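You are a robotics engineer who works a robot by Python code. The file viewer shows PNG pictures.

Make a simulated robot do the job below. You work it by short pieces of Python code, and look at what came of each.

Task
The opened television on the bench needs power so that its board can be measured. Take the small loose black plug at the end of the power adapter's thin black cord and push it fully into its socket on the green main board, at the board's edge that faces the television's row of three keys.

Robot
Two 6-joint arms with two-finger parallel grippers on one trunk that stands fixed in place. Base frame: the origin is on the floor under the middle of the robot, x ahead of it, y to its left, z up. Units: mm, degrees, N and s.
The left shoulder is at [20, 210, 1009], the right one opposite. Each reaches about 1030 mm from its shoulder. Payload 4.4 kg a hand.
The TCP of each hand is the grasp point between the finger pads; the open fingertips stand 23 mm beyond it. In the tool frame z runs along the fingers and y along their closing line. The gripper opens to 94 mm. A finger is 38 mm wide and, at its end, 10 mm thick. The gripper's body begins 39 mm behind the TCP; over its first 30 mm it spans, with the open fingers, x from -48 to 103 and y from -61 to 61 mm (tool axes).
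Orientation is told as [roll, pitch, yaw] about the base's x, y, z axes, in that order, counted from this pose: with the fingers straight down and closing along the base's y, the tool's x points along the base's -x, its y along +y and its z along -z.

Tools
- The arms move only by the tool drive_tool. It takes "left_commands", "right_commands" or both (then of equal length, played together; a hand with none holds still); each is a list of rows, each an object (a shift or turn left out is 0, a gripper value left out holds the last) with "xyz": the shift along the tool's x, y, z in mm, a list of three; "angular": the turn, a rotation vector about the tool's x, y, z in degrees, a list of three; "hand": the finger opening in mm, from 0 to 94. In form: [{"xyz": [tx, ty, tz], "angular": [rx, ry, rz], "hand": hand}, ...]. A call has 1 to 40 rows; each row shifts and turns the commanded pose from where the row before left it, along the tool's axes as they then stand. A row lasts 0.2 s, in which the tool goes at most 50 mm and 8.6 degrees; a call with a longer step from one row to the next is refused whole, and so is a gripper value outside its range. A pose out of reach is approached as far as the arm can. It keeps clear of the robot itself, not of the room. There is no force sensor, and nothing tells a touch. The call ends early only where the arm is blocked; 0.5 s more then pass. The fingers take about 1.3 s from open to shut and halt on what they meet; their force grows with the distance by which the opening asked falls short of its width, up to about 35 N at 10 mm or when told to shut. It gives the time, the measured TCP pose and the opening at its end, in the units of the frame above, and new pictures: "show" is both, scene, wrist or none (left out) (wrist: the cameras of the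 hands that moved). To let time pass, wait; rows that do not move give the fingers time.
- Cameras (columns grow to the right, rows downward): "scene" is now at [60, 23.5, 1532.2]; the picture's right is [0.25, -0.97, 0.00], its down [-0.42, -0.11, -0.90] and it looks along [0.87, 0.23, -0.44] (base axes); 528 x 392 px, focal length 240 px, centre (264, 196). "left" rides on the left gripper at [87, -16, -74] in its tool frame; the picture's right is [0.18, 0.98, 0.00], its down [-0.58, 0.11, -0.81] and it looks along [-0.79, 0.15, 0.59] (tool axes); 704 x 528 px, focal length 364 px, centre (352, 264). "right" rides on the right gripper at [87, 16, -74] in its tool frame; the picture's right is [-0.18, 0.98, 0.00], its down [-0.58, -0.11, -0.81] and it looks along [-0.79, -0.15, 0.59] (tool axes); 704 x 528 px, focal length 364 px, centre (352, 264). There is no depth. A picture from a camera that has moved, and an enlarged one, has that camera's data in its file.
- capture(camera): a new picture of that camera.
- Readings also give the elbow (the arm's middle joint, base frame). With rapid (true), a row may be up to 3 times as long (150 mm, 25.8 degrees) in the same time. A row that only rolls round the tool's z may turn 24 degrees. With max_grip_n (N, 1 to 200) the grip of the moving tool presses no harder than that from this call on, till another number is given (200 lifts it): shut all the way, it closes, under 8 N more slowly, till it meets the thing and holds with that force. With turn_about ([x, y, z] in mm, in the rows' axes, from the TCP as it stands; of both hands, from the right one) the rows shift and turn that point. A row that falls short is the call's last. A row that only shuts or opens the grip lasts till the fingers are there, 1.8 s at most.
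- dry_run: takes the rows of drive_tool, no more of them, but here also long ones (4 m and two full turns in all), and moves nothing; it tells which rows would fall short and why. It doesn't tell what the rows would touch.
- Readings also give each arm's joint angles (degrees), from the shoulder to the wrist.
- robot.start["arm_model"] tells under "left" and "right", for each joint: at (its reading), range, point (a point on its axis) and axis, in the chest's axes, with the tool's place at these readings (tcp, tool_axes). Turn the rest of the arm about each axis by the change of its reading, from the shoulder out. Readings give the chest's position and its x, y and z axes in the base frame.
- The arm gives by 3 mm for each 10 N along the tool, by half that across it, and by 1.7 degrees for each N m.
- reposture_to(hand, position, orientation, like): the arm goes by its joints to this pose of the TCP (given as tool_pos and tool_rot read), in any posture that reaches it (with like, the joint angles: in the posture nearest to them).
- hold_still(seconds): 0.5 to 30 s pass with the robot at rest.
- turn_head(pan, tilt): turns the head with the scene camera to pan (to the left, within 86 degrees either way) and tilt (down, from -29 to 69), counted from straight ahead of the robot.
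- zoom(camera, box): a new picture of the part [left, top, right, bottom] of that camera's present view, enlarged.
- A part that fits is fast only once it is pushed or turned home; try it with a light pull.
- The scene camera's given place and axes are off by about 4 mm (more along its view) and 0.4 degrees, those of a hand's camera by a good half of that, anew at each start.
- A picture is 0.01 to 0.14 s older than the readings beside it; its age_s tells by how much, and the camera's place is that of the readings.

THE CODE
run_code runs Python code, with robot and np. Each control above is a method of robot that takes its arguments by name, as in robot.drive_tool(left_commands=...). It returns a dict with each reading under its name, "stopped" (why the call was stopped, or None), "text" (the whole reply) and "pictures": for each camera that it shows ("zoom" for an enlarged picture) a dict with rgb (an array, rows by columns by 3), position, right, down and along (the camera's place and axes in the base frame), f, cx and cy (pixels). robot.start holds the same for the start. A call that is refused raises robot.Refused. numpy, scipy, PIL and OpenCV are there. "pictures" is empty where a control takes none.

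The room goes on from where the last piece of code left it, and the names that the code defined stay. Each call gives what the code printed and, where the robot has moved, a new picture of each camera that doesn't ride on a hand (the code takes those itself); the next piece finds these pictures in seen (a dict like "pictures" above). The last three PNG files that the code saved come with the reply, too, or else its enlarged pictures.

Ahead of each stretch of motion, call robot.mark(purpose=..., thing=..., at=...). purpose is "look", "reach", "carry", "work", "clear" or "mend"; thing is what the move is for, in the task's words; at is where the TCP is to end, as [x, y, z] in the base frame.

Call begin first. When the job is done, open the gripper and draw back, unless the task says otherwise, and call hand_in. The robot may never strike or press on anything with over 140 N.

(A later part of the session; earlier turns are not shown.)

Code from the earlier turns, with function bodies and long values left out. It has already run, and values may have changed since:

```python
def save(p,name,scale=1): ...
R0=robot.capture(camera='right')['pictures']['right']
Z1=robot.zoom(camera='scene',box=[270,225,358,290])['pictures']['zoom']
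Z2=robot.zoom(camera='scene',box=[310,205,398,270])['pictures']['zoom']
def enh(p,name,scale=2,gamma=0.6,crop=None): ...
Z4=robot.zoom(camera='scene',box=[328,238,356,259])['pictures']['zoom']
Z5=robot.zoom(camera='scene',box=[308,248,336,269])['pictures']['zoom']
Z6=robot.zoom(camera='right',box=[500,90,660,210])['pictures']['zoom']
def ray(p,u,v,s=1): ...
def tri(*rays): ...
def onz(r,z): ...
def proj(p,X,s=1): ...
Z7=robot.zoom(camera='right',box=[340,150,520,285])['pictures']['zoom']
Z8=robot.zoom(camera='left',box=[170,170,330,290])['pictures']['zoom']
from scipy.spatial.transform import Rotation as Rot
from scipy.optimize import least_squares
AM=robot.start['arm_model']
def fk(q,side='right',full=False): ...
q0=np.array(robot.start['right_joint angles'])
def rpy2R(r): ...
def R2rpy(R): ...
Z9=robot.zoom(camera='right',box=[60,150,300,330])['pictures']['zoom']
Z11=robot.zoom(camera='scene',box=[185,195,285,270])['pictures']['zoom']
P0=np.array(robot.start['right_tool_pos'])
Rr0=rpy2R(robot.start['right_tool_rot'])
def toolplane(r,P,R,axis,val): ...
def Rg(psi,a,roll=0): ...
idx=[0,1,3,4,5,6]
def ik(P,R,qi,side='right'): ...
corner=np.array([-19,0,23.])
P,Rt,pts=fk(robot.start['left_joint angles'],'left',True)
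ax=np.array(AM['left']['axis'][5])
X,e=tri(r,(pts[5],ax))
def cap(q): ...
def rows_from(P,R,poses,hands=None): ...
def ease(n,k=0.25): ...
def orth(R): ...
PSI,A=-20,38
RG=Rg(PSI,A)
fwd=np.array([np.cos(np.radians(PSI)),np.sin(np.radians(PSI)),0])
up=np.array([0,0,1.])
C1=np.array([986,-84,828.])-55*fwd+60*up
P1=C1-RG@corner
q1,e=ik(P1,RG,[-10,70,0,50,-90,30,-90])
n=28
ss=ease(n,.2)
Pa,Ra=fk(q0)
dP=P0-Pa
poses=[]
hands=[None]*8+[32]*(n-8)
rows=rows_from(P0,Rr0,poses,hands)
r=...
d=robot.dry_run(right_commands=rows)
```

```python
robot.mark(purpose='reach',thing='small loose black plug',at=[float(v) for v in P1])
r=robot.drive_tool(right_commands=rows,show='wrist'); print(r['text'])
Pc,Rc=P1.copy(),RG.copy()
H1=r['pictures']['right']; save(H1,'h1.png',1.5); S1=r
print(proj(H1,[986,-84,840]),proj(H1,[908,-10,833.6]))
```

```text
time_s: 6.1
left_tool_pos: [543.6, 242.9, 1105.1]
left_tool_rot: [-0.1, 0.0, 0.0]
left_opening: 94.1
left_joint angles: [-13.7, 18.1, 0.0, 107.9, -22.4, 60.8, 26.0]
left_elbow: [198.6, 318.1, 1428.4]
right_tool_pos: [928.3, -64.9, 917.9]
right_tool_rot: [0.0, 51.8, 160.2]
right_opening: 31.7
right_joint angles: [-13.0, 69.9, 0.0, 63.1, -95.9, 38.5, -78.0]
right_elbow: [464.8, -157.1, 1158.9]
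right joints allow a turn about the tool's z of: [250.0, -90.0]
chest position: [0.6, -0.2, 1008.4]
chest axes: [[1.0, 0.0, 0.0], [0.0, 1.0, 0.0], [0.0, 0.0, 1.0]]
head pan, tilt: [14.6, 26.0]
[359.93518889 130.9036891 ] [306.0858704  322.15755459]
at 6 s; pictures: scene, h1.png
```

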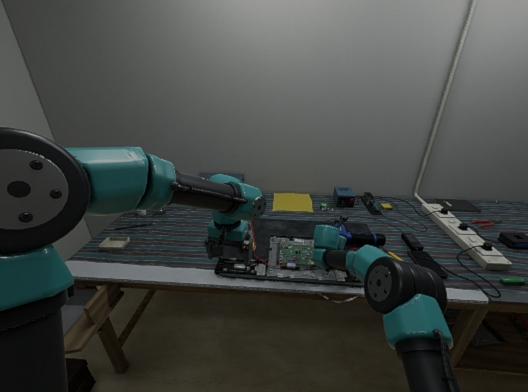

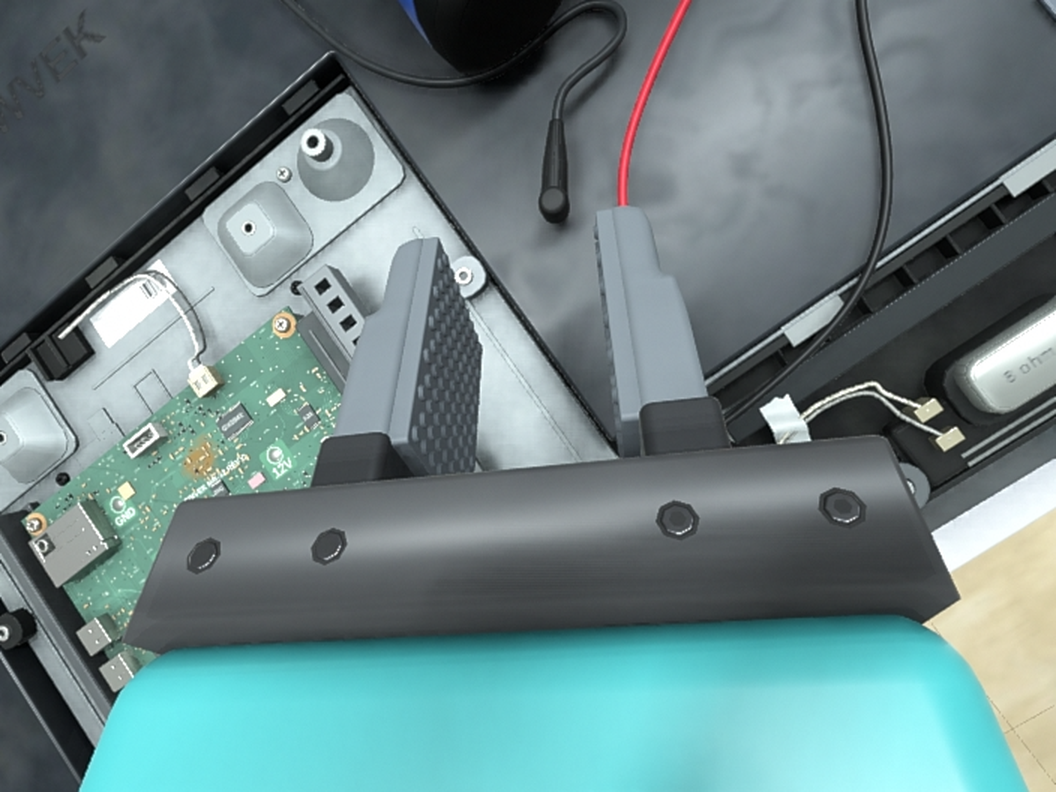

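```python
H1=robot.capture(camera='right')['pictures']['right']
A1=robot.zoom(camera='right',box=[310,65,428,153])['pictures']['zoom']; enh(A1,'a1.png',1.5,0.7)
A2=robot.zoom(camera='right',box=[170,75,330,195])['pictures']['zoom']; enh(A2,'a2.png',1.5,0.9)
A3=robot.zoom(camera='scene',box=[295,215,425,312])['pictures']['zoom']; enh(A3,'a3.png',2,0.6)
print({k:v for k,v in A1.items() if k!='rgb'})
```

```text
{'position': array([ 920.1,  -77.7, 1031.7]), 'right': array([-0.4426, -0.8849, -0.1447]), 'down': array([-0.8962,  0.4418,  0.0402]), 'along': array([ 0.0283,  0.1476, -0.9887]), 'f': 2174.8, 'cx': 250.6, 'cy': 1188.7, 'age_s': 0.022}
at 6 s; pictures: a1.png, a2.png, a3.png
```

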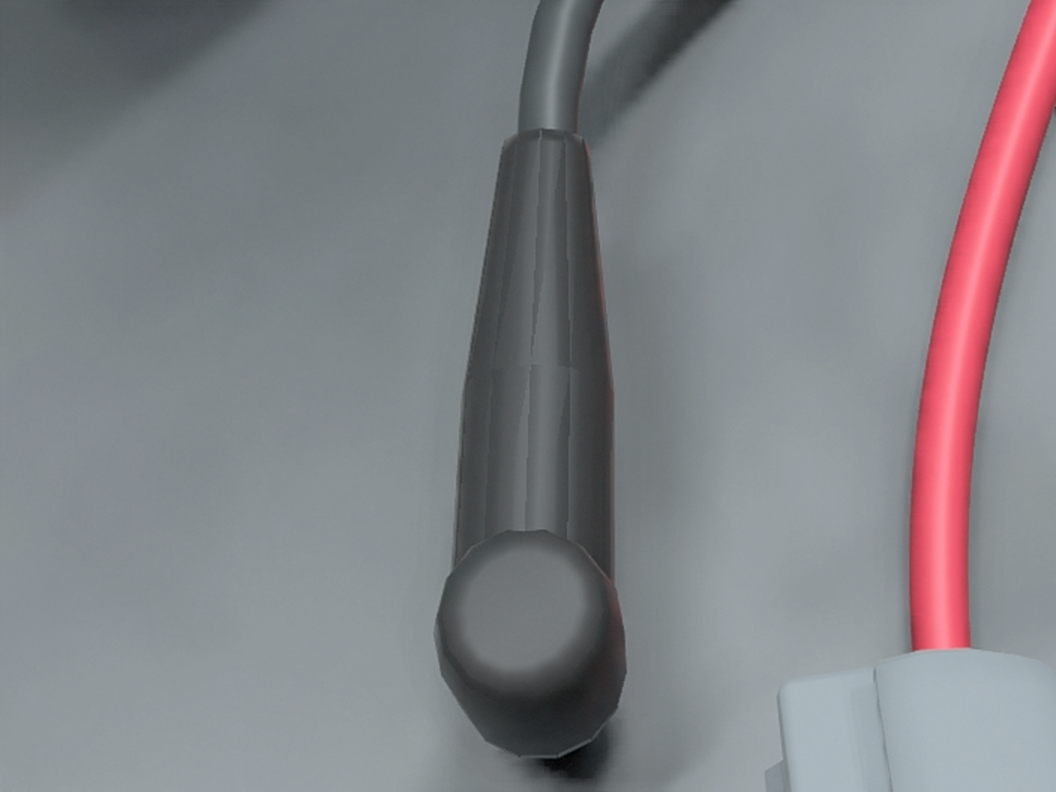

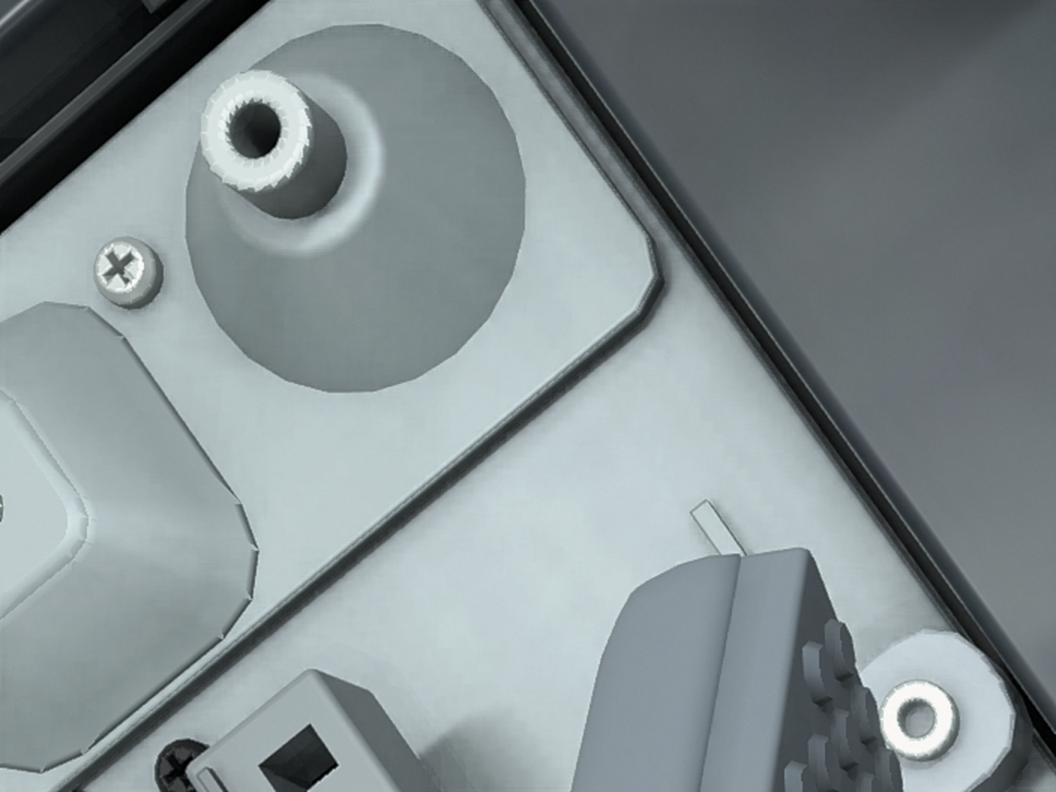

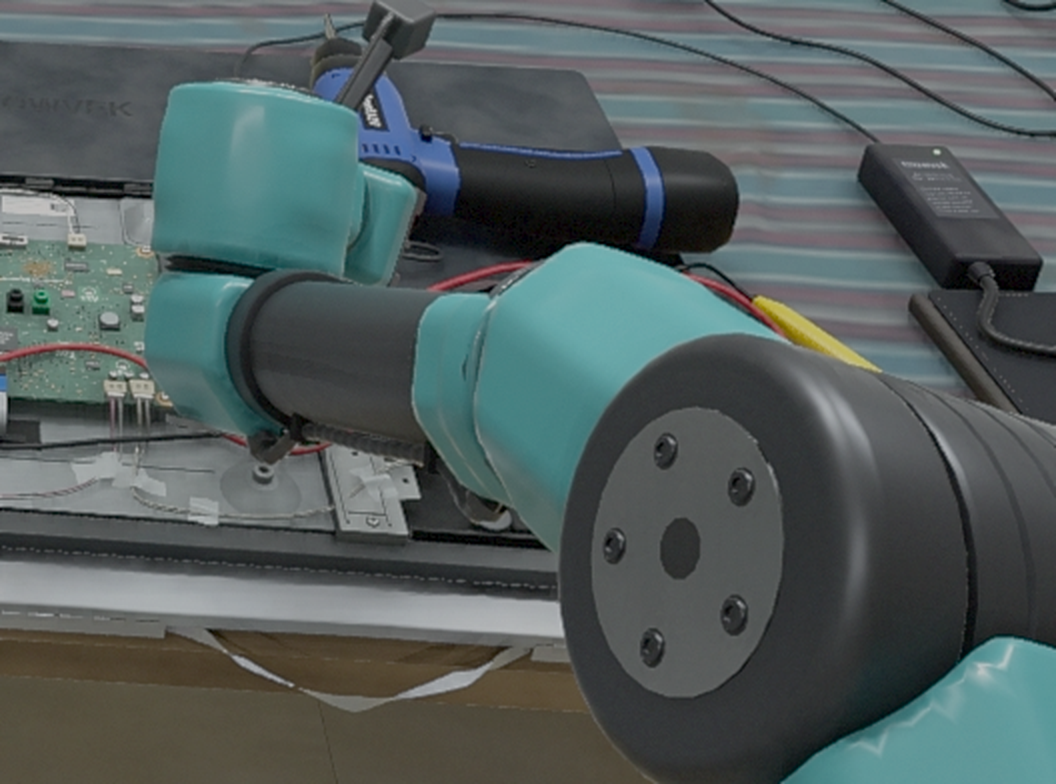

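```python
print('top',tri(ray(A1,521,610,1.5),ray(Z4,415,420,2)))
print('tail',tri(ray(A1,545,138,1.5),ray(Z4,517,347,2)))
print('boss',tri(ray(A2,916,718,1.5),ray(Z4,96,488,2)))
print('standoff',tri(ray(A2,255,129,1.5),ray(Z1,637,180,2)))
print('screw',tri(ray(A2,119,267,1.5),ray(Z1,578,197,2)))
A4=robot.zoom(camera='right',box=[80,200,240,320])['pictures']['zoom']; enh(A4,'a4.png',1.5,0.9)
A5=robot.zoom(camera='right',box=[240,120,480,300])['pictures']['zoom']; enh(A5,'a5.png',1.5,0.9)
```

```text
top (array([982.3, -85.3, 842.5]), [1.89, 1.89])
tail (array([1006.3,  -99.4,  840.2]), [1.13, 1.13])
boss (array([979.5, -43.3, 823.7]), [1.49, 1.49])
standoff (array([1051.1,  -15.3,  832.2]), [1.53, 1.53])
screw (array([1057. ,    7.2,  815.7]), [0.97, 0.97])
at 6 s; pictures: a4.png, a5.png
```

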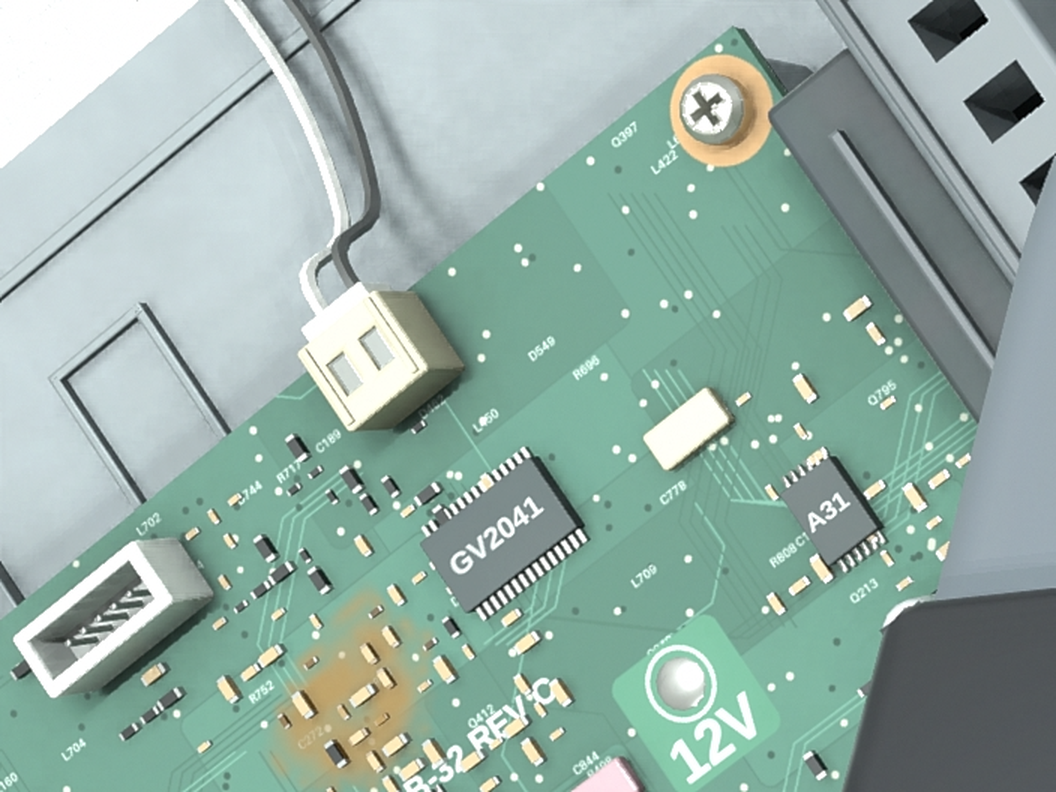

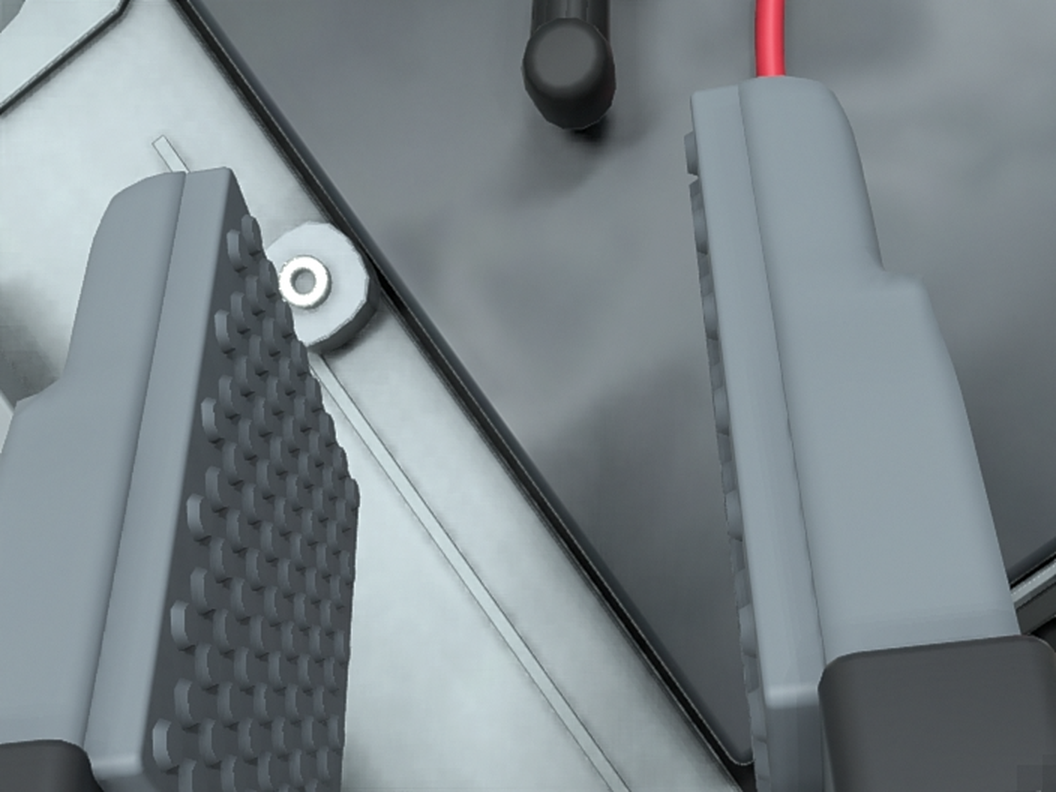

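```python
# observations: name -> list of (camera, picture, u, v, scale)
OB={
 '12V':[('s',Z1,428,316,2),('r',Z6,721,521,1.5),('r',A4,680,684,1.5)],
 'xtal':[('s',Z5,105,73,2),('r',Z6,627,606,1.5),('r',A4,686,428,1.5)],
 'A31':[('s',Z5,161,137,2),('r',Z6,600,568,1.5),('r',A4,829,510,1.5)],
 'GV':[('s',Z1,410,277,2),('r',Z6,735,589,1.5),('r',A4,497,536,1.5)],
 'conn':[('s',Z1,411,236,2),('r',Z6,719,669,1.5),('r',A4,361,360,1.5),('l',Z8,157,670,1.5)],
 'usb':[('s',Z1,314,235,2),('r',Z6,920,613,1.5),('r',A4,95,618,1.5),('l',Z8,306,663,1.5)],
 'bscrew':[('s',Z1,513,253,2),('r',A4,707,107,1.5)],
 'socket':[('s',Z5,490,403,2),('r',Z6,447,405,1.5)],
 'screw':[('s',Z5,312,566,2),('r',Z6,602,238,1.5)],
 'ind':[('s',Z5,87,260,2),('r',Z6,707,442,1.5)],
 'plate':[('s',Z5,561,552,2),('r',Z6,399,316,1.5)],
 'pad':[('s',Z5,139,447,2),('r',Z6,700,303,1.5)],
 'top':[('s',Z4,415,420,2),('r',A1,521,610,1.5)],
 'tail':[('s',Z4,517,347,2),('r',A1,545,138,1.5),('r',Z7,872,393,1.5)],
 'boss':[('s',Z4,96,488,2),('r',A2,916,718,1.5)],
 'standoff':[('s',Z1,637,180,2),('r',A2,255,129,1.5)],
 'screw2':[('s',Z1,578,197,2),('r',A2,119,267,1.5)],
 'key1':[('s',Z2,875,712,2),('r',Z7,205,290,1.5)],
 'keypl':[('s',Z2,865,746,2),('r',Z7,217,230,1.5)],
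 'dscrew':[('s',Z2,604,365,2),('r',Z7,569,685,1.5)],
 'gj':[('s',Z1,358,316,2),('r',Z6,926,443,1.5),('l',Z8,173,544,1.5)],
 'bj':[('s',Z1,320,315,2),('r',Z6,1008,425,1.5),('l',Z8,235,544,1.5)],
}
def corr(p,c):
    B=np.c_[p['right'],p['down'],p['along']]; B=orth(B)
    q=dict(p); q['position']=p['position']+B@c[:3]; B2=B@Rot.from_rotvec(c[3:6],degrees=True).as_matrix()
    q['right'],q['down'],q['along']=B2.T; return q
def bundle(OB,extra=None):
    names=list(OB); X0=np.array([tri(*[ray(p,u,v,s) for c,p,u,v,s in OB[n]])[0] for n in names])
    sig={'s':np.array([3,3,5,.3,.3,.3]),'r':np.array([1.5,1.5,2.5,.17,.17,.17]),'l':np.array([1.5,1.5,2.5,.17,.17,.17])}
    def f(x):
        C={'s':x[:6],'r':x[6:12],'l':x[12:18]}; X=x[18:].reshape(-1,3); res=[C[k]/sig[k] for k in C]
        for n,Xi in zip(names,X):
            for c,p,u,v,s in OB[n]:
                q=corr(p,C[c]); dep=(Xi-q['position'])@q['along']
                e=(proj(q,Xi,s)-[u,v])/s/q['f']*dep
                res.append(e/(0.15+dep*0.0004))
        if extra: res.append(extra(C,dict(zip(names,X))))
        return np.concatenate(res)
    s=least_squares(f,np.r_[np.zeros(18),X0.ravel()])
    return {'s':s.x[:6],'r':s.x[6:12],'l':s.x[12:18]},dict(zip(names,s.x[18:].reshape(-1,3))),s
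C,X,s=bundle(OB)
print({k:v.round(2) for k,v in C.items()},np.sqrt(np.mean(s.fun**2)))
for k,v in X.items(): print(k,v.round(1))
Pm=np.array(S1['right_tool_pos']);Rm=rpy2R(S1['right_tool_rot'])
for nm,q in (('raw',A5),('corr',corr(A5,C['r']))):
    print(nm,toolplane(ray(q,231,168,1.5),Pm,Rm,2,22.5),toolplane(ray(q,692,93,1.5),Pm,Rm,2,22.5),toolplane(ray(q,358,484,1.5),Pm,Rm,1,-15.85))
    print(toolplane(ray(q,142,770,1.5),Pm,Rm,0,19),toolplane(ray(q,765,700,1.5),Pm,Rm,0,19))
```

```text
{'s': array([ 1.46,  0.85,  4.62, -0.03,  0.12, -0.28]), 'r': array([-0.09,  0.05, -0.37,  0.04, -0.02,  0.04]), 'l': array([ 0.55,  0.93,  0.49, -0.11,  0.1 , -0.05])} 0.45612857698669185
12V [950.2  55.2 830.9]
xtal [970.3  43.1 832.1]
A31 [957.7  33.9 832.4]
GV [969.8  64.4 832. ]
conn [988.6  65.9 836.7]
usb [980.  102.3 835.8]
bscrew [994.7  27.6 832.5]
socket [902.3 -13.2 839.7]
screw [873.6   7.9 833. ]
ind [924.2  41.9 835.6]
plate [885.3 -23.9 832. ]
pad [893.3  31.8 831.2]
top [981.5 -87.  845.3]
tail [1005.5 -100.4  842.5]
boss [978.4 -45.2 827.1]
standoff [1047.5  -18.   836.9]
screw2 [1053.7    4.5  820.7]
key1 [ 945.4 -267.4  833.1]
keypl [ 927.8 -261.8  831.4]
dscrew [1075.2 -182.5  875.6]
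gj [927.   79.8 842.1]
bj [925.1  93.6 841.8]
raw [ 19.  -17.1  22.5] [19.  16.1 22.5] [-13.  -15.8  19.9]
[ 19.  -17.  -28.2] [ 19.   15.9 -27.9]
corr [ 19.2 -17.2  22.5] [19.2 16.  22.5] [-12.4 -15.8  19.5]
[ 19.  -17.2 -28.2] [ 19.   15.9 -27.9]
at 6 s; pictures: none, as the robot has not moved
```

```python
from scipy.spatial.transform import Slerp
def state(r): return np.array(r['right_tool_pos']),rpy2R(r['right_tool_rot'])
def line(P,R,P2,R2,n,bulge=None):
    sl=Slerp([0,1],Rot.from_matrix([R,R2])); out=[]
    for s in ease(n,.35):
        s=min(s,1); p=P+(P2-P)*s
        if bulge is not None: p=p+np.array(bulge)*4*s*(1-s)
        out.append((p,sl(s).as_matrix()))
    return out
PSI,A=-26,36
RG=Rg(PSI,A); fwd=np.array([np.cos(np.radians(PSI)),np.sin(np.radians(PSI)),0]); lat=np.array([-fwd[1],fwd[0],0])
top=X['top'].copy()
for dz in (8,-10):
    P2=top+2*fwd+dz*up-RG@corner; q,e=ik(P2,RG,S1['right_joint angles']); print(P2.round(1),q,e,cap(q))
P2=top+2*fwd+8*up-RG@corner
poses=line(Pc,Rc,P2,RG,8,[0,0,5])
rows=rows_from(Pc,Rc,poses,[24]*8)
print(robot.dry_run(right_commands=rows+[{'xyz':list(RG.T@[0,0,-19])}])['text'])
```

```text
[976.6 -84.6 882.2] [-12.   83.9   0.   37.  -84.8  42.6 -91.3] 0.0 (array([788.,  10., 893.]), array([ 480., -121., 1050.]))
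[976.6 -84.6 864.2] [-11.5  85.3   0.   36.3 -85.9  42.1 -90.1] 0.0 (array([787.,   8., 876.]), array([ 481., -121., 1038.]))
every row is in reach
at 6 s; pictures: scene
```

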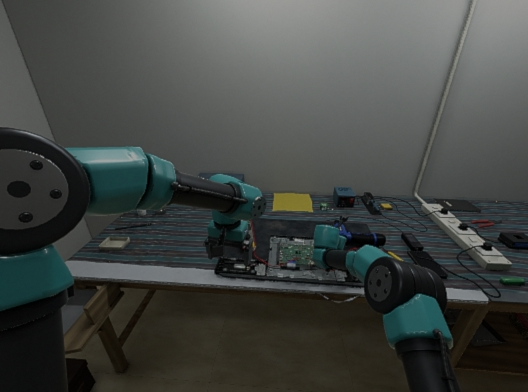

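```python
robot.mark(purpose='reach',thing='small loose black plug',at=[float(v) for v in P2])
r=robot.drive_tool(right_commands=rows); S2=r
Pc,Rc=P2.copy(),RG.copy()
print(r['stopped'],r['right_tool_pos'],r['right_tool_rot'],r['right_opening'],r['right_joint angles'],Pc.round(1),R2rpy(Rc).round(1))
H2=robot.capture(camera='right')['pictures']['right']; save(H2,'h2.png',1.5)
print(proj(H2,top))
B1=robot.zoom(camera='right',box=[270,130,470,280])['pictures']['zoom']; enh(B1,'b1.png',1.5,0.7)
```

```text
None [976.9, -84.9, 882.9] [0.4, 53.8, 154.5] 24.0 [-12.0, 83.8, 0.0, 37.0, -84.5, 42.5, -91.8] [976.6 -84.6 882.2] [  0.  54. 154.]
[362.51668362 232.41443672]
at 8 s; pictures: scene, h2.png, b1.png
```

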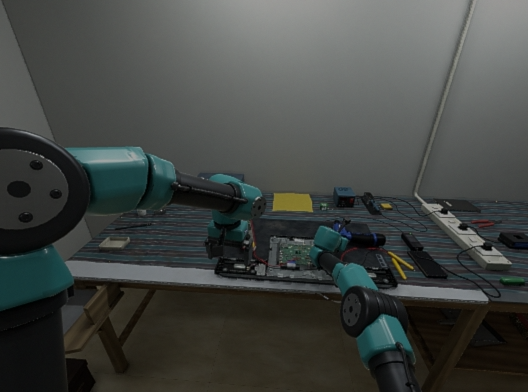

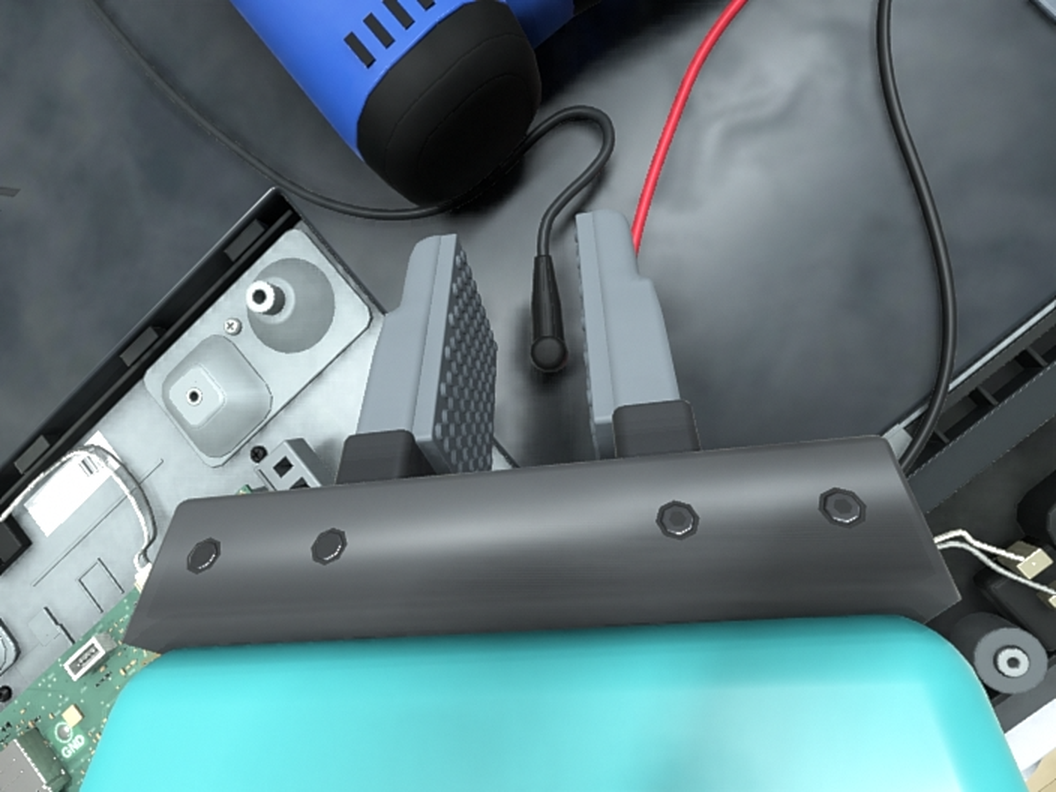

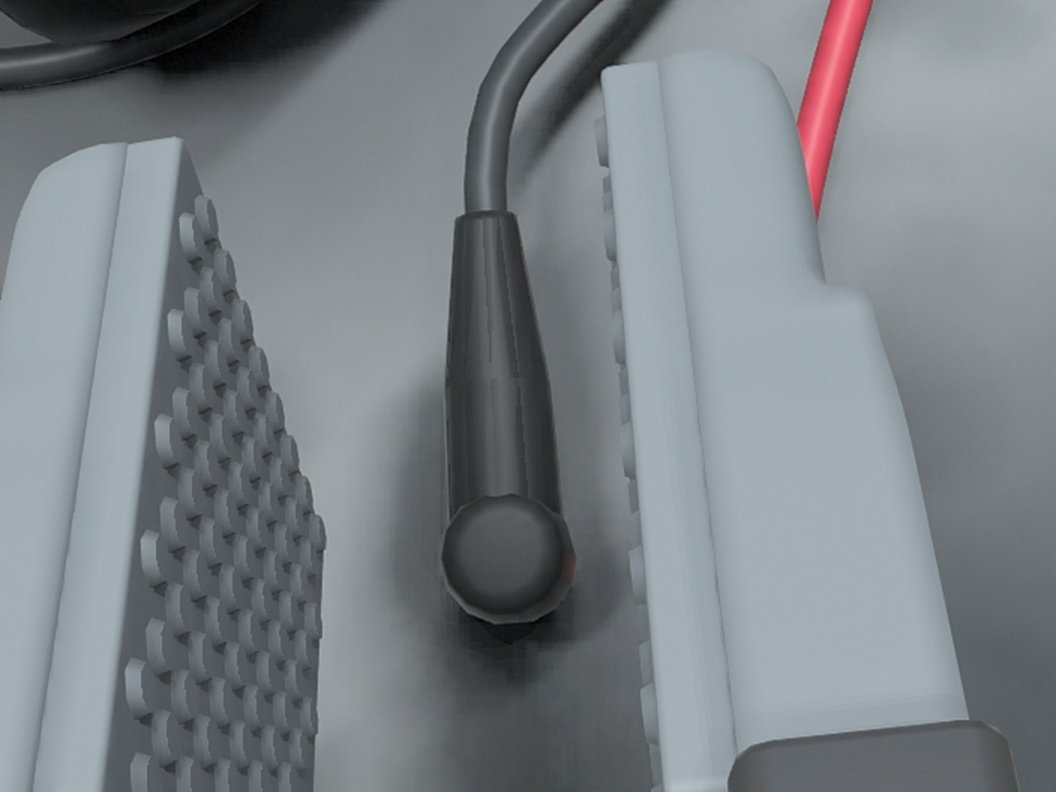

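```python
B2=robot.zoom(camera='right',box=[306,165,424,253])['pictures']['zoom']; enh(B2,'b2.png',1.5,0.7)
B3=robot.zoom(camera='right',box=[90,150,250,270])['pictures']['zoom']; enh(B3,'b3.png',1.5,0.9)
print('top',tri(ray(A1,521,610,1.5),ray(B1,503,556,1.5)))
print('tail',tri(ray(A1,545,138,1.5),ray(B1,485,215,1.5)))
print('standoff',tri(ray(A2,255,129,1.5),ray(H2,260.5,296,1.5)))
```

```text
top (array([979.4, -87.2, 850. ]), [0.43, 0.43])
tail (array([1003.3, -100.1,  846.4]), [0.35, 0.35])
standoff (array([1046.2,  -18.7,  837.1]), [0.6, 0.6])
at 8 s; pictures: b2.png, b3.png
```

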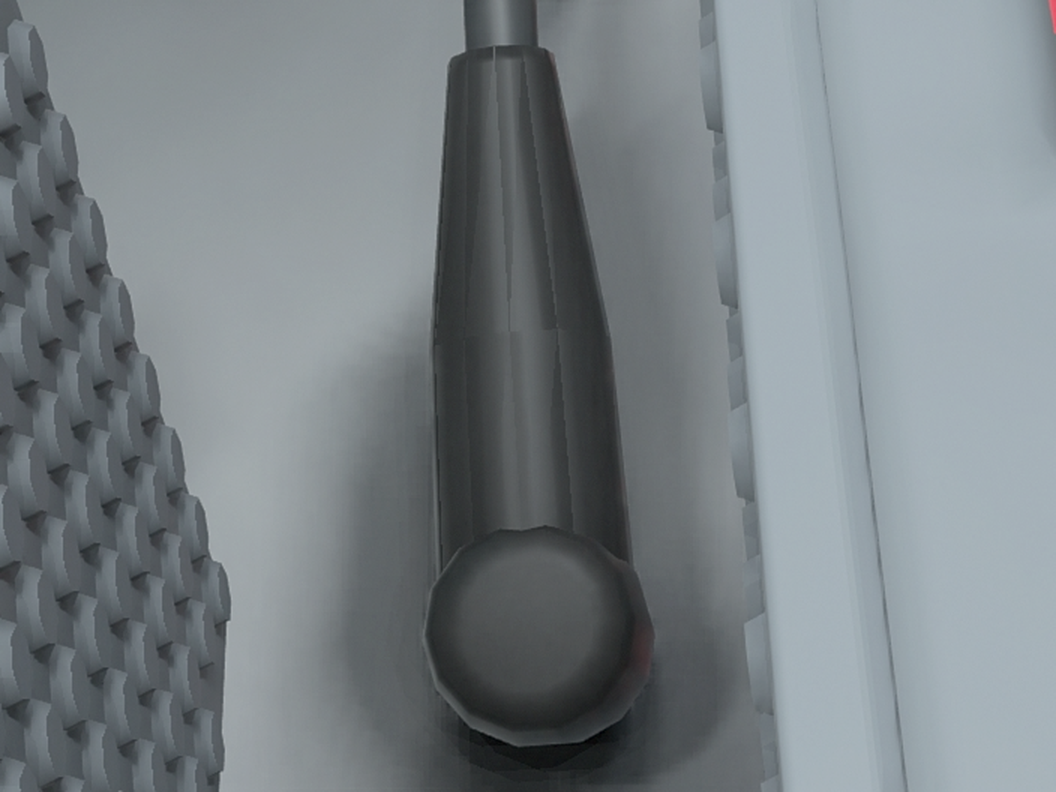

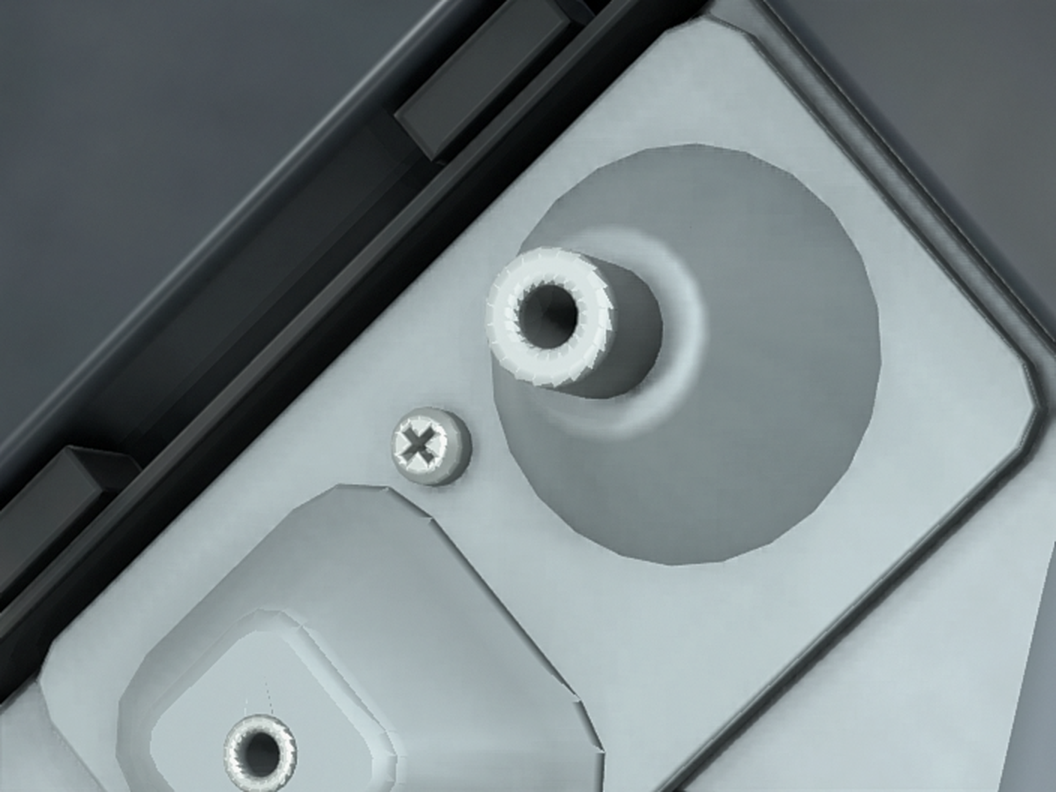

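```python
def key(p): return tuple(np.round(p['position'],0))
def bundle(OB,extra=None,ps=0.35,pr=0.07):
    names=list(OB); X0=np.array([tri(*[ray(p,u,v,s) for c,p,u,v,s in OB[n]])[0] for n in names])
    keys=sorted({key(p) for n in names for c,p,u,v,s in OB[n] if c!='s'})
    sig={'s':np.array([3,3,5,.3,.3,.3]),'r':np.array([1.5,1.5,2.5,.17,.17,.17]),'l':np.array([1.5,1.5,2.5,.17,.17,.17])}
    nk=len(keys); sp=np.array([ps]*3+[pr]*3)
    def un(x):
        C={'s':x[:6],'r':x[6:12],'l':x[12:18]}; K=dict(zip(keys,x[18:18+6*nk].reshape(-1,6))); X=dict(zip(names,x[18+6*nk:].reshape(-1,3))); return C,K,X
    def f(x):
        C,K,X=un(x); res=[C[k]/sig[k] for k in C]+[K[k]/sp for k in K]; cache={}
        for n in names:
            for c,p,u,v,s in OB[n]:
                if id(p) not in cache: cache[id(p)]=corr(p,C[c]+(K[key(p)] if c!='s' else 0))
                q=cache[id(p)]; dep=(X[n]-q['position'])@q['along']
                e=(proj(q,X[n],s)-[u,v])/s/q['f']*dep
                res.append(e/(0.05+dep*0.0004))
        if extra: res.append(extra(C,K,X))
        return np.concatenate(res)
    s=least_squares(f,np.r_[np.zeros(18+6*nk),X0.ravel()])
    cov=np.linalg.inv(s.jac.T@s.jac); sd=dict(zip(names,np.sqrt(np.diag(cov))[18+6*nk:].reshape(-1,3)))
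    return (*un(s.x),sd,s)
OB['top']=[('s',Z4,415,420,2),('r',A1,521,612,1.5),('r',B2,531,632,1.5)]
OB['tail']=[('s',Z4,517,347,2),('r',A1,547,148,1.5),('r',Z7,872,393,1.5),('r',B2,501,52,1.5)]
OB['kink']=[('r',A1,531,365,1.5),('r',B2,511,330,1.5)]
OB['tailtop']=[('r',A1,541,131,1.5),('r',B2,495,48,1.5)]
OB['standoff'].append(('r',B3,548,316,1.5)); OB['screw2'].append(('r',B3,417,444,1.5))
OB['nut']=[('s',Z1,529,196,2),('r',H1,248,228,1.5),('r',B3,259,752,1.5)]
OB['plcorner']=[('r',A2,654,280,1.5),('r',B3,1034,408,1.5)]
OB['ridge']=[('r',A2,236,502,1.5),('r',B3,577,699,1.5)]
OB['ridge2']=[('r',A2,122,336,1.5),('r',B3,430,518,1.5)]
OB['usb'].append(('r',H2,86,657,1.5))
C,K,X,sd,s=bundle(OB)
print({k:v.round(2) for k,v in C.items()},np.sqrt(np.mean(s.fun**2)));print({k:v.round(2) for k,v in K.items()})
for k,v in X.items(): print(k,v.round(1),sd[k].round(1))
for p in (H1,A1,A2,H2,B1,B2,B3): print(p['position'],p['along'])
```

```text
{'s': array([ 1.06,  1.64,  4.2 ,  0.01,  0.14, -0.32]), 'r': array([-0.03, -0.18, -0.79,  0.  , -0.05,  0.05]), 'l': array([ 0.32,  0.81,  0.09, -0.09,  0.08, -0.05])} 0.5665756883035069
{(np.float64(458.0), np.float64(229.0), np.float64(1179.0)): array([ 0.02,  0.04,  0.  , -0.02,  0.01, -0.01]), (np.float64(567.0), np.float64(-230.0), np.float64(1232.0)): array([ 0.  , -0.02, -0.04,  0.02, -0.  , -0.01]), (np.float64(920.0), np.float64(-78.0), np.float64(1032.0)): array([ 0.27,  0.24,  0.07, -0.01,  0.05, -0.05]), (np.float64(962.0), np.float64(-96.0), np.float64(997.0)): array([-0.27, -0.23, -0.05, -0.01, -0.06,  0.07])}
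12V [949.7  54.8 831.3] [1.2 0.8 1.8]
xtal [969.8  42.8 832.4] [1.2 0.8 1.9]
A31 [957.2  33.5 832.8] [1.1 0.8 1.8]
GV [969.4  64.1 832.3] [1.2 0.8 1.9]
conn [988.1  65.5 837. ] [1.2 0.9 1.8]
usb [979.6 102.  836. ] [1.3 0.9 1.9]
bscrew [994.2  27.2 832.9] [1.2 0.8 1.9]
socket [901.6 -13.6 840.2] [1.3 0.8 2. ]
screw [873.    7.5 833.5] [1.2 0.8 2. ]
ind [923.6  41.5 836.1] [1.3 0.9 2. ]
plate [884.7 -24.2 832.5] [1.2 0.7 2. ]
pad [892.7  31.5 831.6] [1.2 0.9 2. ]
top [980.3 -87.2 847.1] [1.1 0.6 1.9]
tail [1004.9 -100.5  842.6] [1.1 0.6 1.9]
boss [977.9 -45.5 827.6] [1.1 0.6 2. ]
standoff [1046.5  -18.5  837.8] [1.3 0.8 1.9]
screw2 [1052.4    3.9  822.2] [1.3 0.8 2. ]
key1 [ 944.1 -267.4  834.3] [2.5 0.6 2.9]
keypl [ 926.6 -261.9  832.6] [2.3 0.5 2.8]
dscrew [1074.3 -182.7  876.3] [2.4 0.7 2.3]
gj [926.5  79.5 842.4] [1.2 0.8 1.8]
bj [924.7  93.2 842.1] [1.2 0.9 1.8]
kink [992.7 -93.9 846.4] [1.1 0.6 2. ]
tailtop [1004.7 -100.3  844.9] [1.2 0.6 2.1]
nut [1035.4   23.3  830.5] [1.3 0.8 1.9]
plcorner [1027.   -40.4  819.6] [1.3 0.7 2.1]
ridge [1028.2    4.   820.9] [1.3 0.8 2.1]
ridge2 [1047.3    6.9  821.1] [1.4 0.9 2.1]
[ 920.1  -77.7 1031.7] [ 0.0283  0.1476 -0.9887]
[ 920.1  -77.7 1031.7] [ 0.0283  0.1476 -0.9887]
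[ 920.1  -77.7 1031.7] [ 0.0283  0.1476 -0.9887]
[961.7 -95.6 996.9] [ 0.0711  0.1266 -0.9894]
[961.7 -95.6 996.9] [ 0.0711  0.1266 -0.9894]
[961.7 -95.6 996.9] [ 0.0711  0.1266 -0.9894]
[961.7 -95.6 996.9] [ 0.0711  0.1266 -0.9894]
at 8 s; pictures: none, as the robot has not moved
```

```python
def tray(p,u,v,s,st):
    P,R=state(st); o,d=ray(p,u,v,s); return R.T@(o-P),R.T@d
st0=robot.start
def shift(r,dy): return r[0]-np.array([0,dy,0]),r[1]
Lr=[shift(tray(Z9,630,100,1.5,st0),-47.05),shift(tray(A5,231,168,1.5,S1),-15.85),shift(tray(B1,179,138,1.5,S2),-12)]
print('left corner',tri(*Lr))
Rr_=[shift(tray(Z6,17,226,1.5,st0),47.05),shift(tray(A5,692,93,1.5,S1),15.85),shift(tray(B1,602,70,1.5,S2),12)]
print('right corner',tri(*Rr_))
print([r[0].round(1) for r in Lr])
Lr=[shift(tray(Z9,586,103,1.5,st0),-47.05),shift(tray(A5,185,172,1.5,S1),-15.85),shift(tray(B1,127,143,1.5,S2),-12)]
print('left seam',tri(*Lr))
Rr_=[shift(tray(Z6,96,211,1.5,st0),47.05),shift(tray(A5,738,85,1.5,S1),15.85),shift(tray(B1,658,60,1.5,S2),12)]
print('right seam',tri(*Rr_))
Lr=[shift(tray(Z9,830,410,1.5,st0),-47.05),shift(tray(A5,358,484,1.5,S1),-15.85),shift(tray(B1,324,522,1.5,S2),-12)]
print('left low',tri(*Lr))
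```

```text
left corner (array([17. , -0.9, 23.1]), [0.85, 1.48, 0.78])
right corner (array([18.7,  1. , 20.9]), [0.68, 1.42, 0.86])
[array([ 86.4,  63.6, -75.3]), array([ 87.3,  30.7, -73. ]), array([ 86.6,  28.7, -74.6])]
left seam (array([17.7, -4. , 22.5]), [0.8, 1.52, 0.87])
right seam (array([19. ,  4.2, 20.6]), [0.64, 1.43, 0.91])
left low (array([-18.9,  -0.4,  22.7]), [1.88, 2.21, 0.82])
at 8 s; pictures: none, as the robot has not moved
```

```python
def camB(p): return orth(np.c_[p['right'],p['down'],p['along']])
Bs=[state(st)[1].T@camB(p) for st,p in ((st0,R0),(S1,H1),(S2,H2))]
BC=Rot.from_matrix(Bs).mean().as_matrix(); print(BC.round(4)); print([Rot.from_matrix(BC.T@b).as_rotvec(degrees=True).round(2) for b in Bs])
OC=np.array([87,16,-74.])
def cray(p,u,v,s):
    d=BC@np.array([(u/s-p['cx'])/p['f'],(v/s-p['cy'])/p['f'],1]); return OC.copy(),d/np.linalg.norm(d)
for nm,obs,sg in (('Lc',[(Z9,630,100),(A5,231,168),(B1,179,138)],-1),('Rc',[(Z6,17,226),(A5,692,93),(B1,602,70)],1),('Ls',[(Z9,586,103),(A5,185,172),(B1,127,143)],-1),('Rs',[(Z6,96,211),(A5,738,85),(B1,658,60)],1),('Ll',[(Z9,830,410),(A5,358,484),(B1,324,522)],-1)):
    print(nm,tri(*[shift(cray(p,u,v,1.5),sg*w) for (p,u,v),w in zip(obs,(47.0,15.9,12))]))
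def toolpose(p):
    R=camB(p)@BC.T; return p['position']-R@OC,R
for p,st in ((R0,st0),(H1,S1),(H2,S2)):
    P,R=toolpose(p); print(P.round(1),R2rpy(R).round(2),st['right_tool_pos'],st['right_tool_rot'],fk(st['right_joint angles'])[0].round(1))
P,R=toolpose(H2)
q=corr(B2,C['r']+K[key(B2)]); Xc=camB(q).T@(X['top']-q['position']); Tt=OC+BC@Xc; print('top in tool',Tt.round(1))
print('top rel corner (fwd,lat,up)',np.c_[fwd,lat,up].T@(R@(Tt-corner)))
```

```text
[[-1.846e-01 -5.825e-01 -7.916e-01]
 [ 9.828e-01 -1.092e-01 -1.488e-01]
 [ 2.000e-04 -8.054e-01  5.927e-01]]
[array([ 0.08, -0.02, -0.06]), array([0.03, 0.02, 0.16]), array([-0.11, -0.  , -0.1 ])]
Lc (array([17.6, -0.6, 22.8]), [0.1, 0.04, 0.09])
Rc (array([17.8,  1.1, 22.8]), [0.03, 0.1, 0.09])
Ls (array([18.3, -3.8, 22.3]), [0.04, 0.06, 0.06])
Rs (array([18.1,  4.4, 22.5]), [0.06, 0.06, 0.05])
Ll (array([-17.7,   0. ,  22.1]), [1.05, 0.56, 0.5])
[ 653.7 -246.4 1157.5] [-0.04 -0.01  0.02] [653.2, -246.9, 1156.4] [0.0, -0.1, 0.0] [ 653.9 -246.9 1157.2]
[929.6 -64.2 917.6] [4.0000e-02 5.1800e+01 1.6007e+02] [928.3, -64.9, 917.9] [0.0, 51.8, 160.2] [929.3 -65.  917.2]
[975.8 -85.1 882.9] [  0.38  53.71 154.6 ] [976.9, -84.9, 882.9] [0.4, 53.8, 154.5] [976.6 -84.5 882.7]
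top in tool [-26.9   0.1  25.4]
top rel corner (fwd,lat,up) [-2.7415483  -0.1918569  -7.76957005]
at 8 s; pictures: none, as the robot has not moved
```

```python
P3=Pc-17.2*up-0.5*fwd
rows=rows_from(Pc,Rc,line(Pc,Rc,P3,Rc,5),[18]*5)
robot.mark(purpose='reach',thing='small loose black plug',at=[float(v) for v in P3])
r=robot.drive_tool(right_commands=rows); S3=r; Pc=P3.copy()
print(r['stopped'],r['right_tool_pos'],r['right_tool_rot'],r['right_opening'],r['right_joint angles'],Pc.round(1))
H3=robot.capture(camera='right')['pictures']['right']; save(H3,'h3.png',1.5)
C1=robot.zoom(camera='right',box=[306,165,424,253])['pictures']['zoom']; enh(C1,'c1.png',1.5,0.7)
print(toolpose(H3)[0].round(1),R2rpy(toolpose(H3)[1]).round(2),proj(corr(C1,C['r']),X['top'],1.5))
```

```text
None [975.3, -85.2, 866.9] [0.3, 53.8, 154.0] 18.1 [-11.6, 85.5, 0.0, 35.7, -85.1, 42.4, -91.0] [976.1 -84.4 865. ]
[976.5 -83.9 865.4] [  0.19  53.71 154.12] [507.49050685 593.45320674]
at 9 s; pictures: scene, h3.png, c1.png
```

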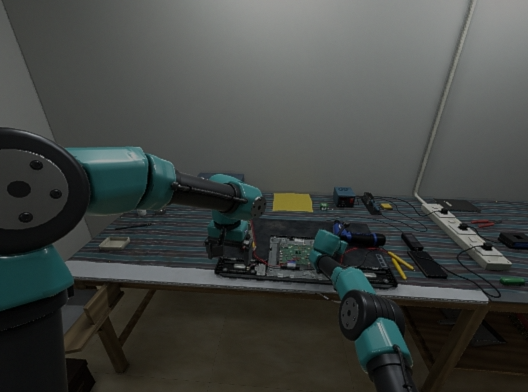

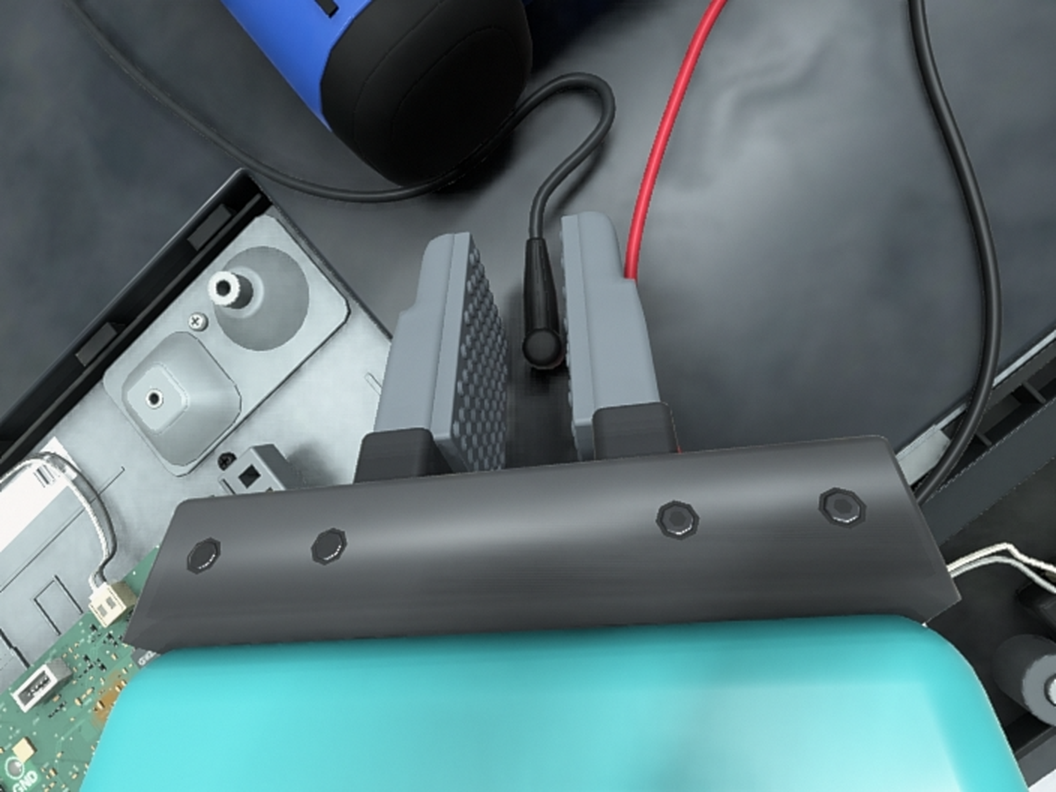

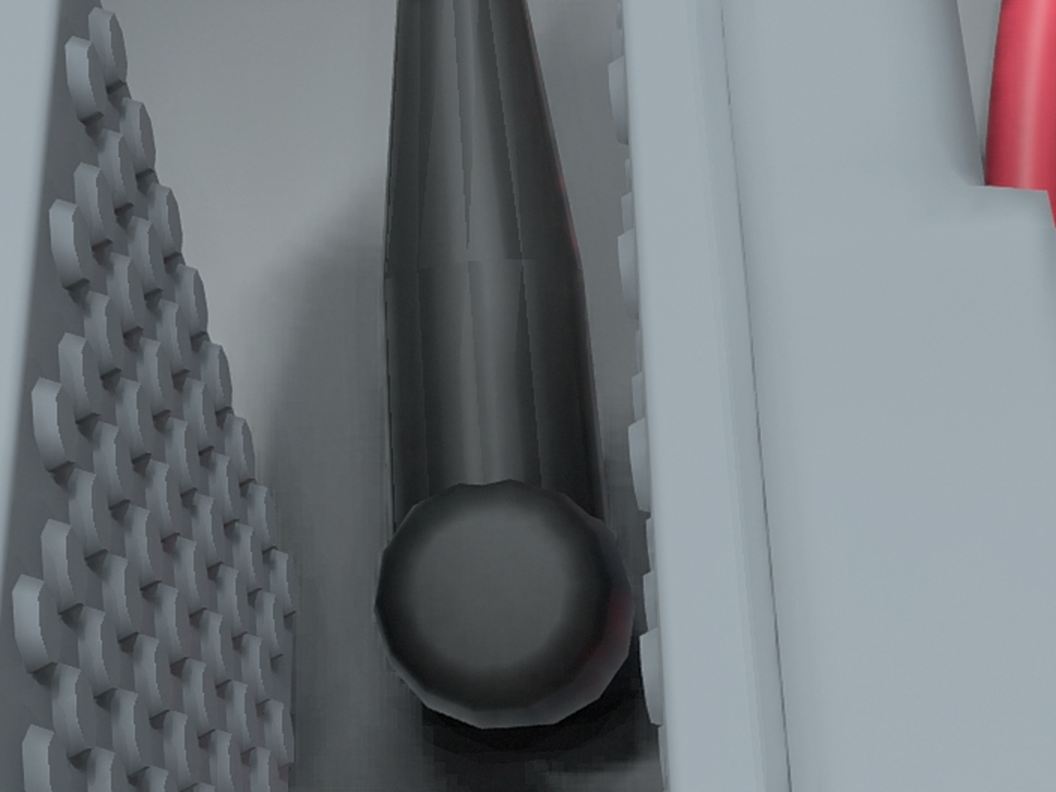

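```python
def cpt(p,u,v,s,depth): return OC+BC@(np.array([(u/s-p['cx'])/p['f'],(v/s-p['cy'])/p['f'],1])*depth)
print(cpt(C1,499,603,1.5,133))
robot.mark(purpose='reach',thing='small loose black plug',at=[float(v) for v in Pc])
r=robot.drive_tool(right_commands=[{'hand':13},{'hand':9},{'hand':5},{'hand':0}]); S4=r
print(r['stopped'],r['right_tool_pos'],r['right_tool_rot'],r['right_opening'])
H4=robot.capture(camera='right')['pictures']['right']; save(H4,'h4.png',1.5)
D1=robot.zoom(camera='right',box=[306,165,424,253])['pictures']['zoom']; enh(D1,'d1.png',1.5,0.7)
D2=robot.zoom(camera='right',box=[270,120,470,270])['pictures']['zoom']; enh(D2,'d2.png',1.5,0.7)
```

```text
[-12.16533782   0.97949654  14.18997309]
None [975.3, -85.3, 867.1] [0.2, 53.8, 154.0] 9.5
at 11 s; pictures: scene, h4.png, d1.png, d2.png
```

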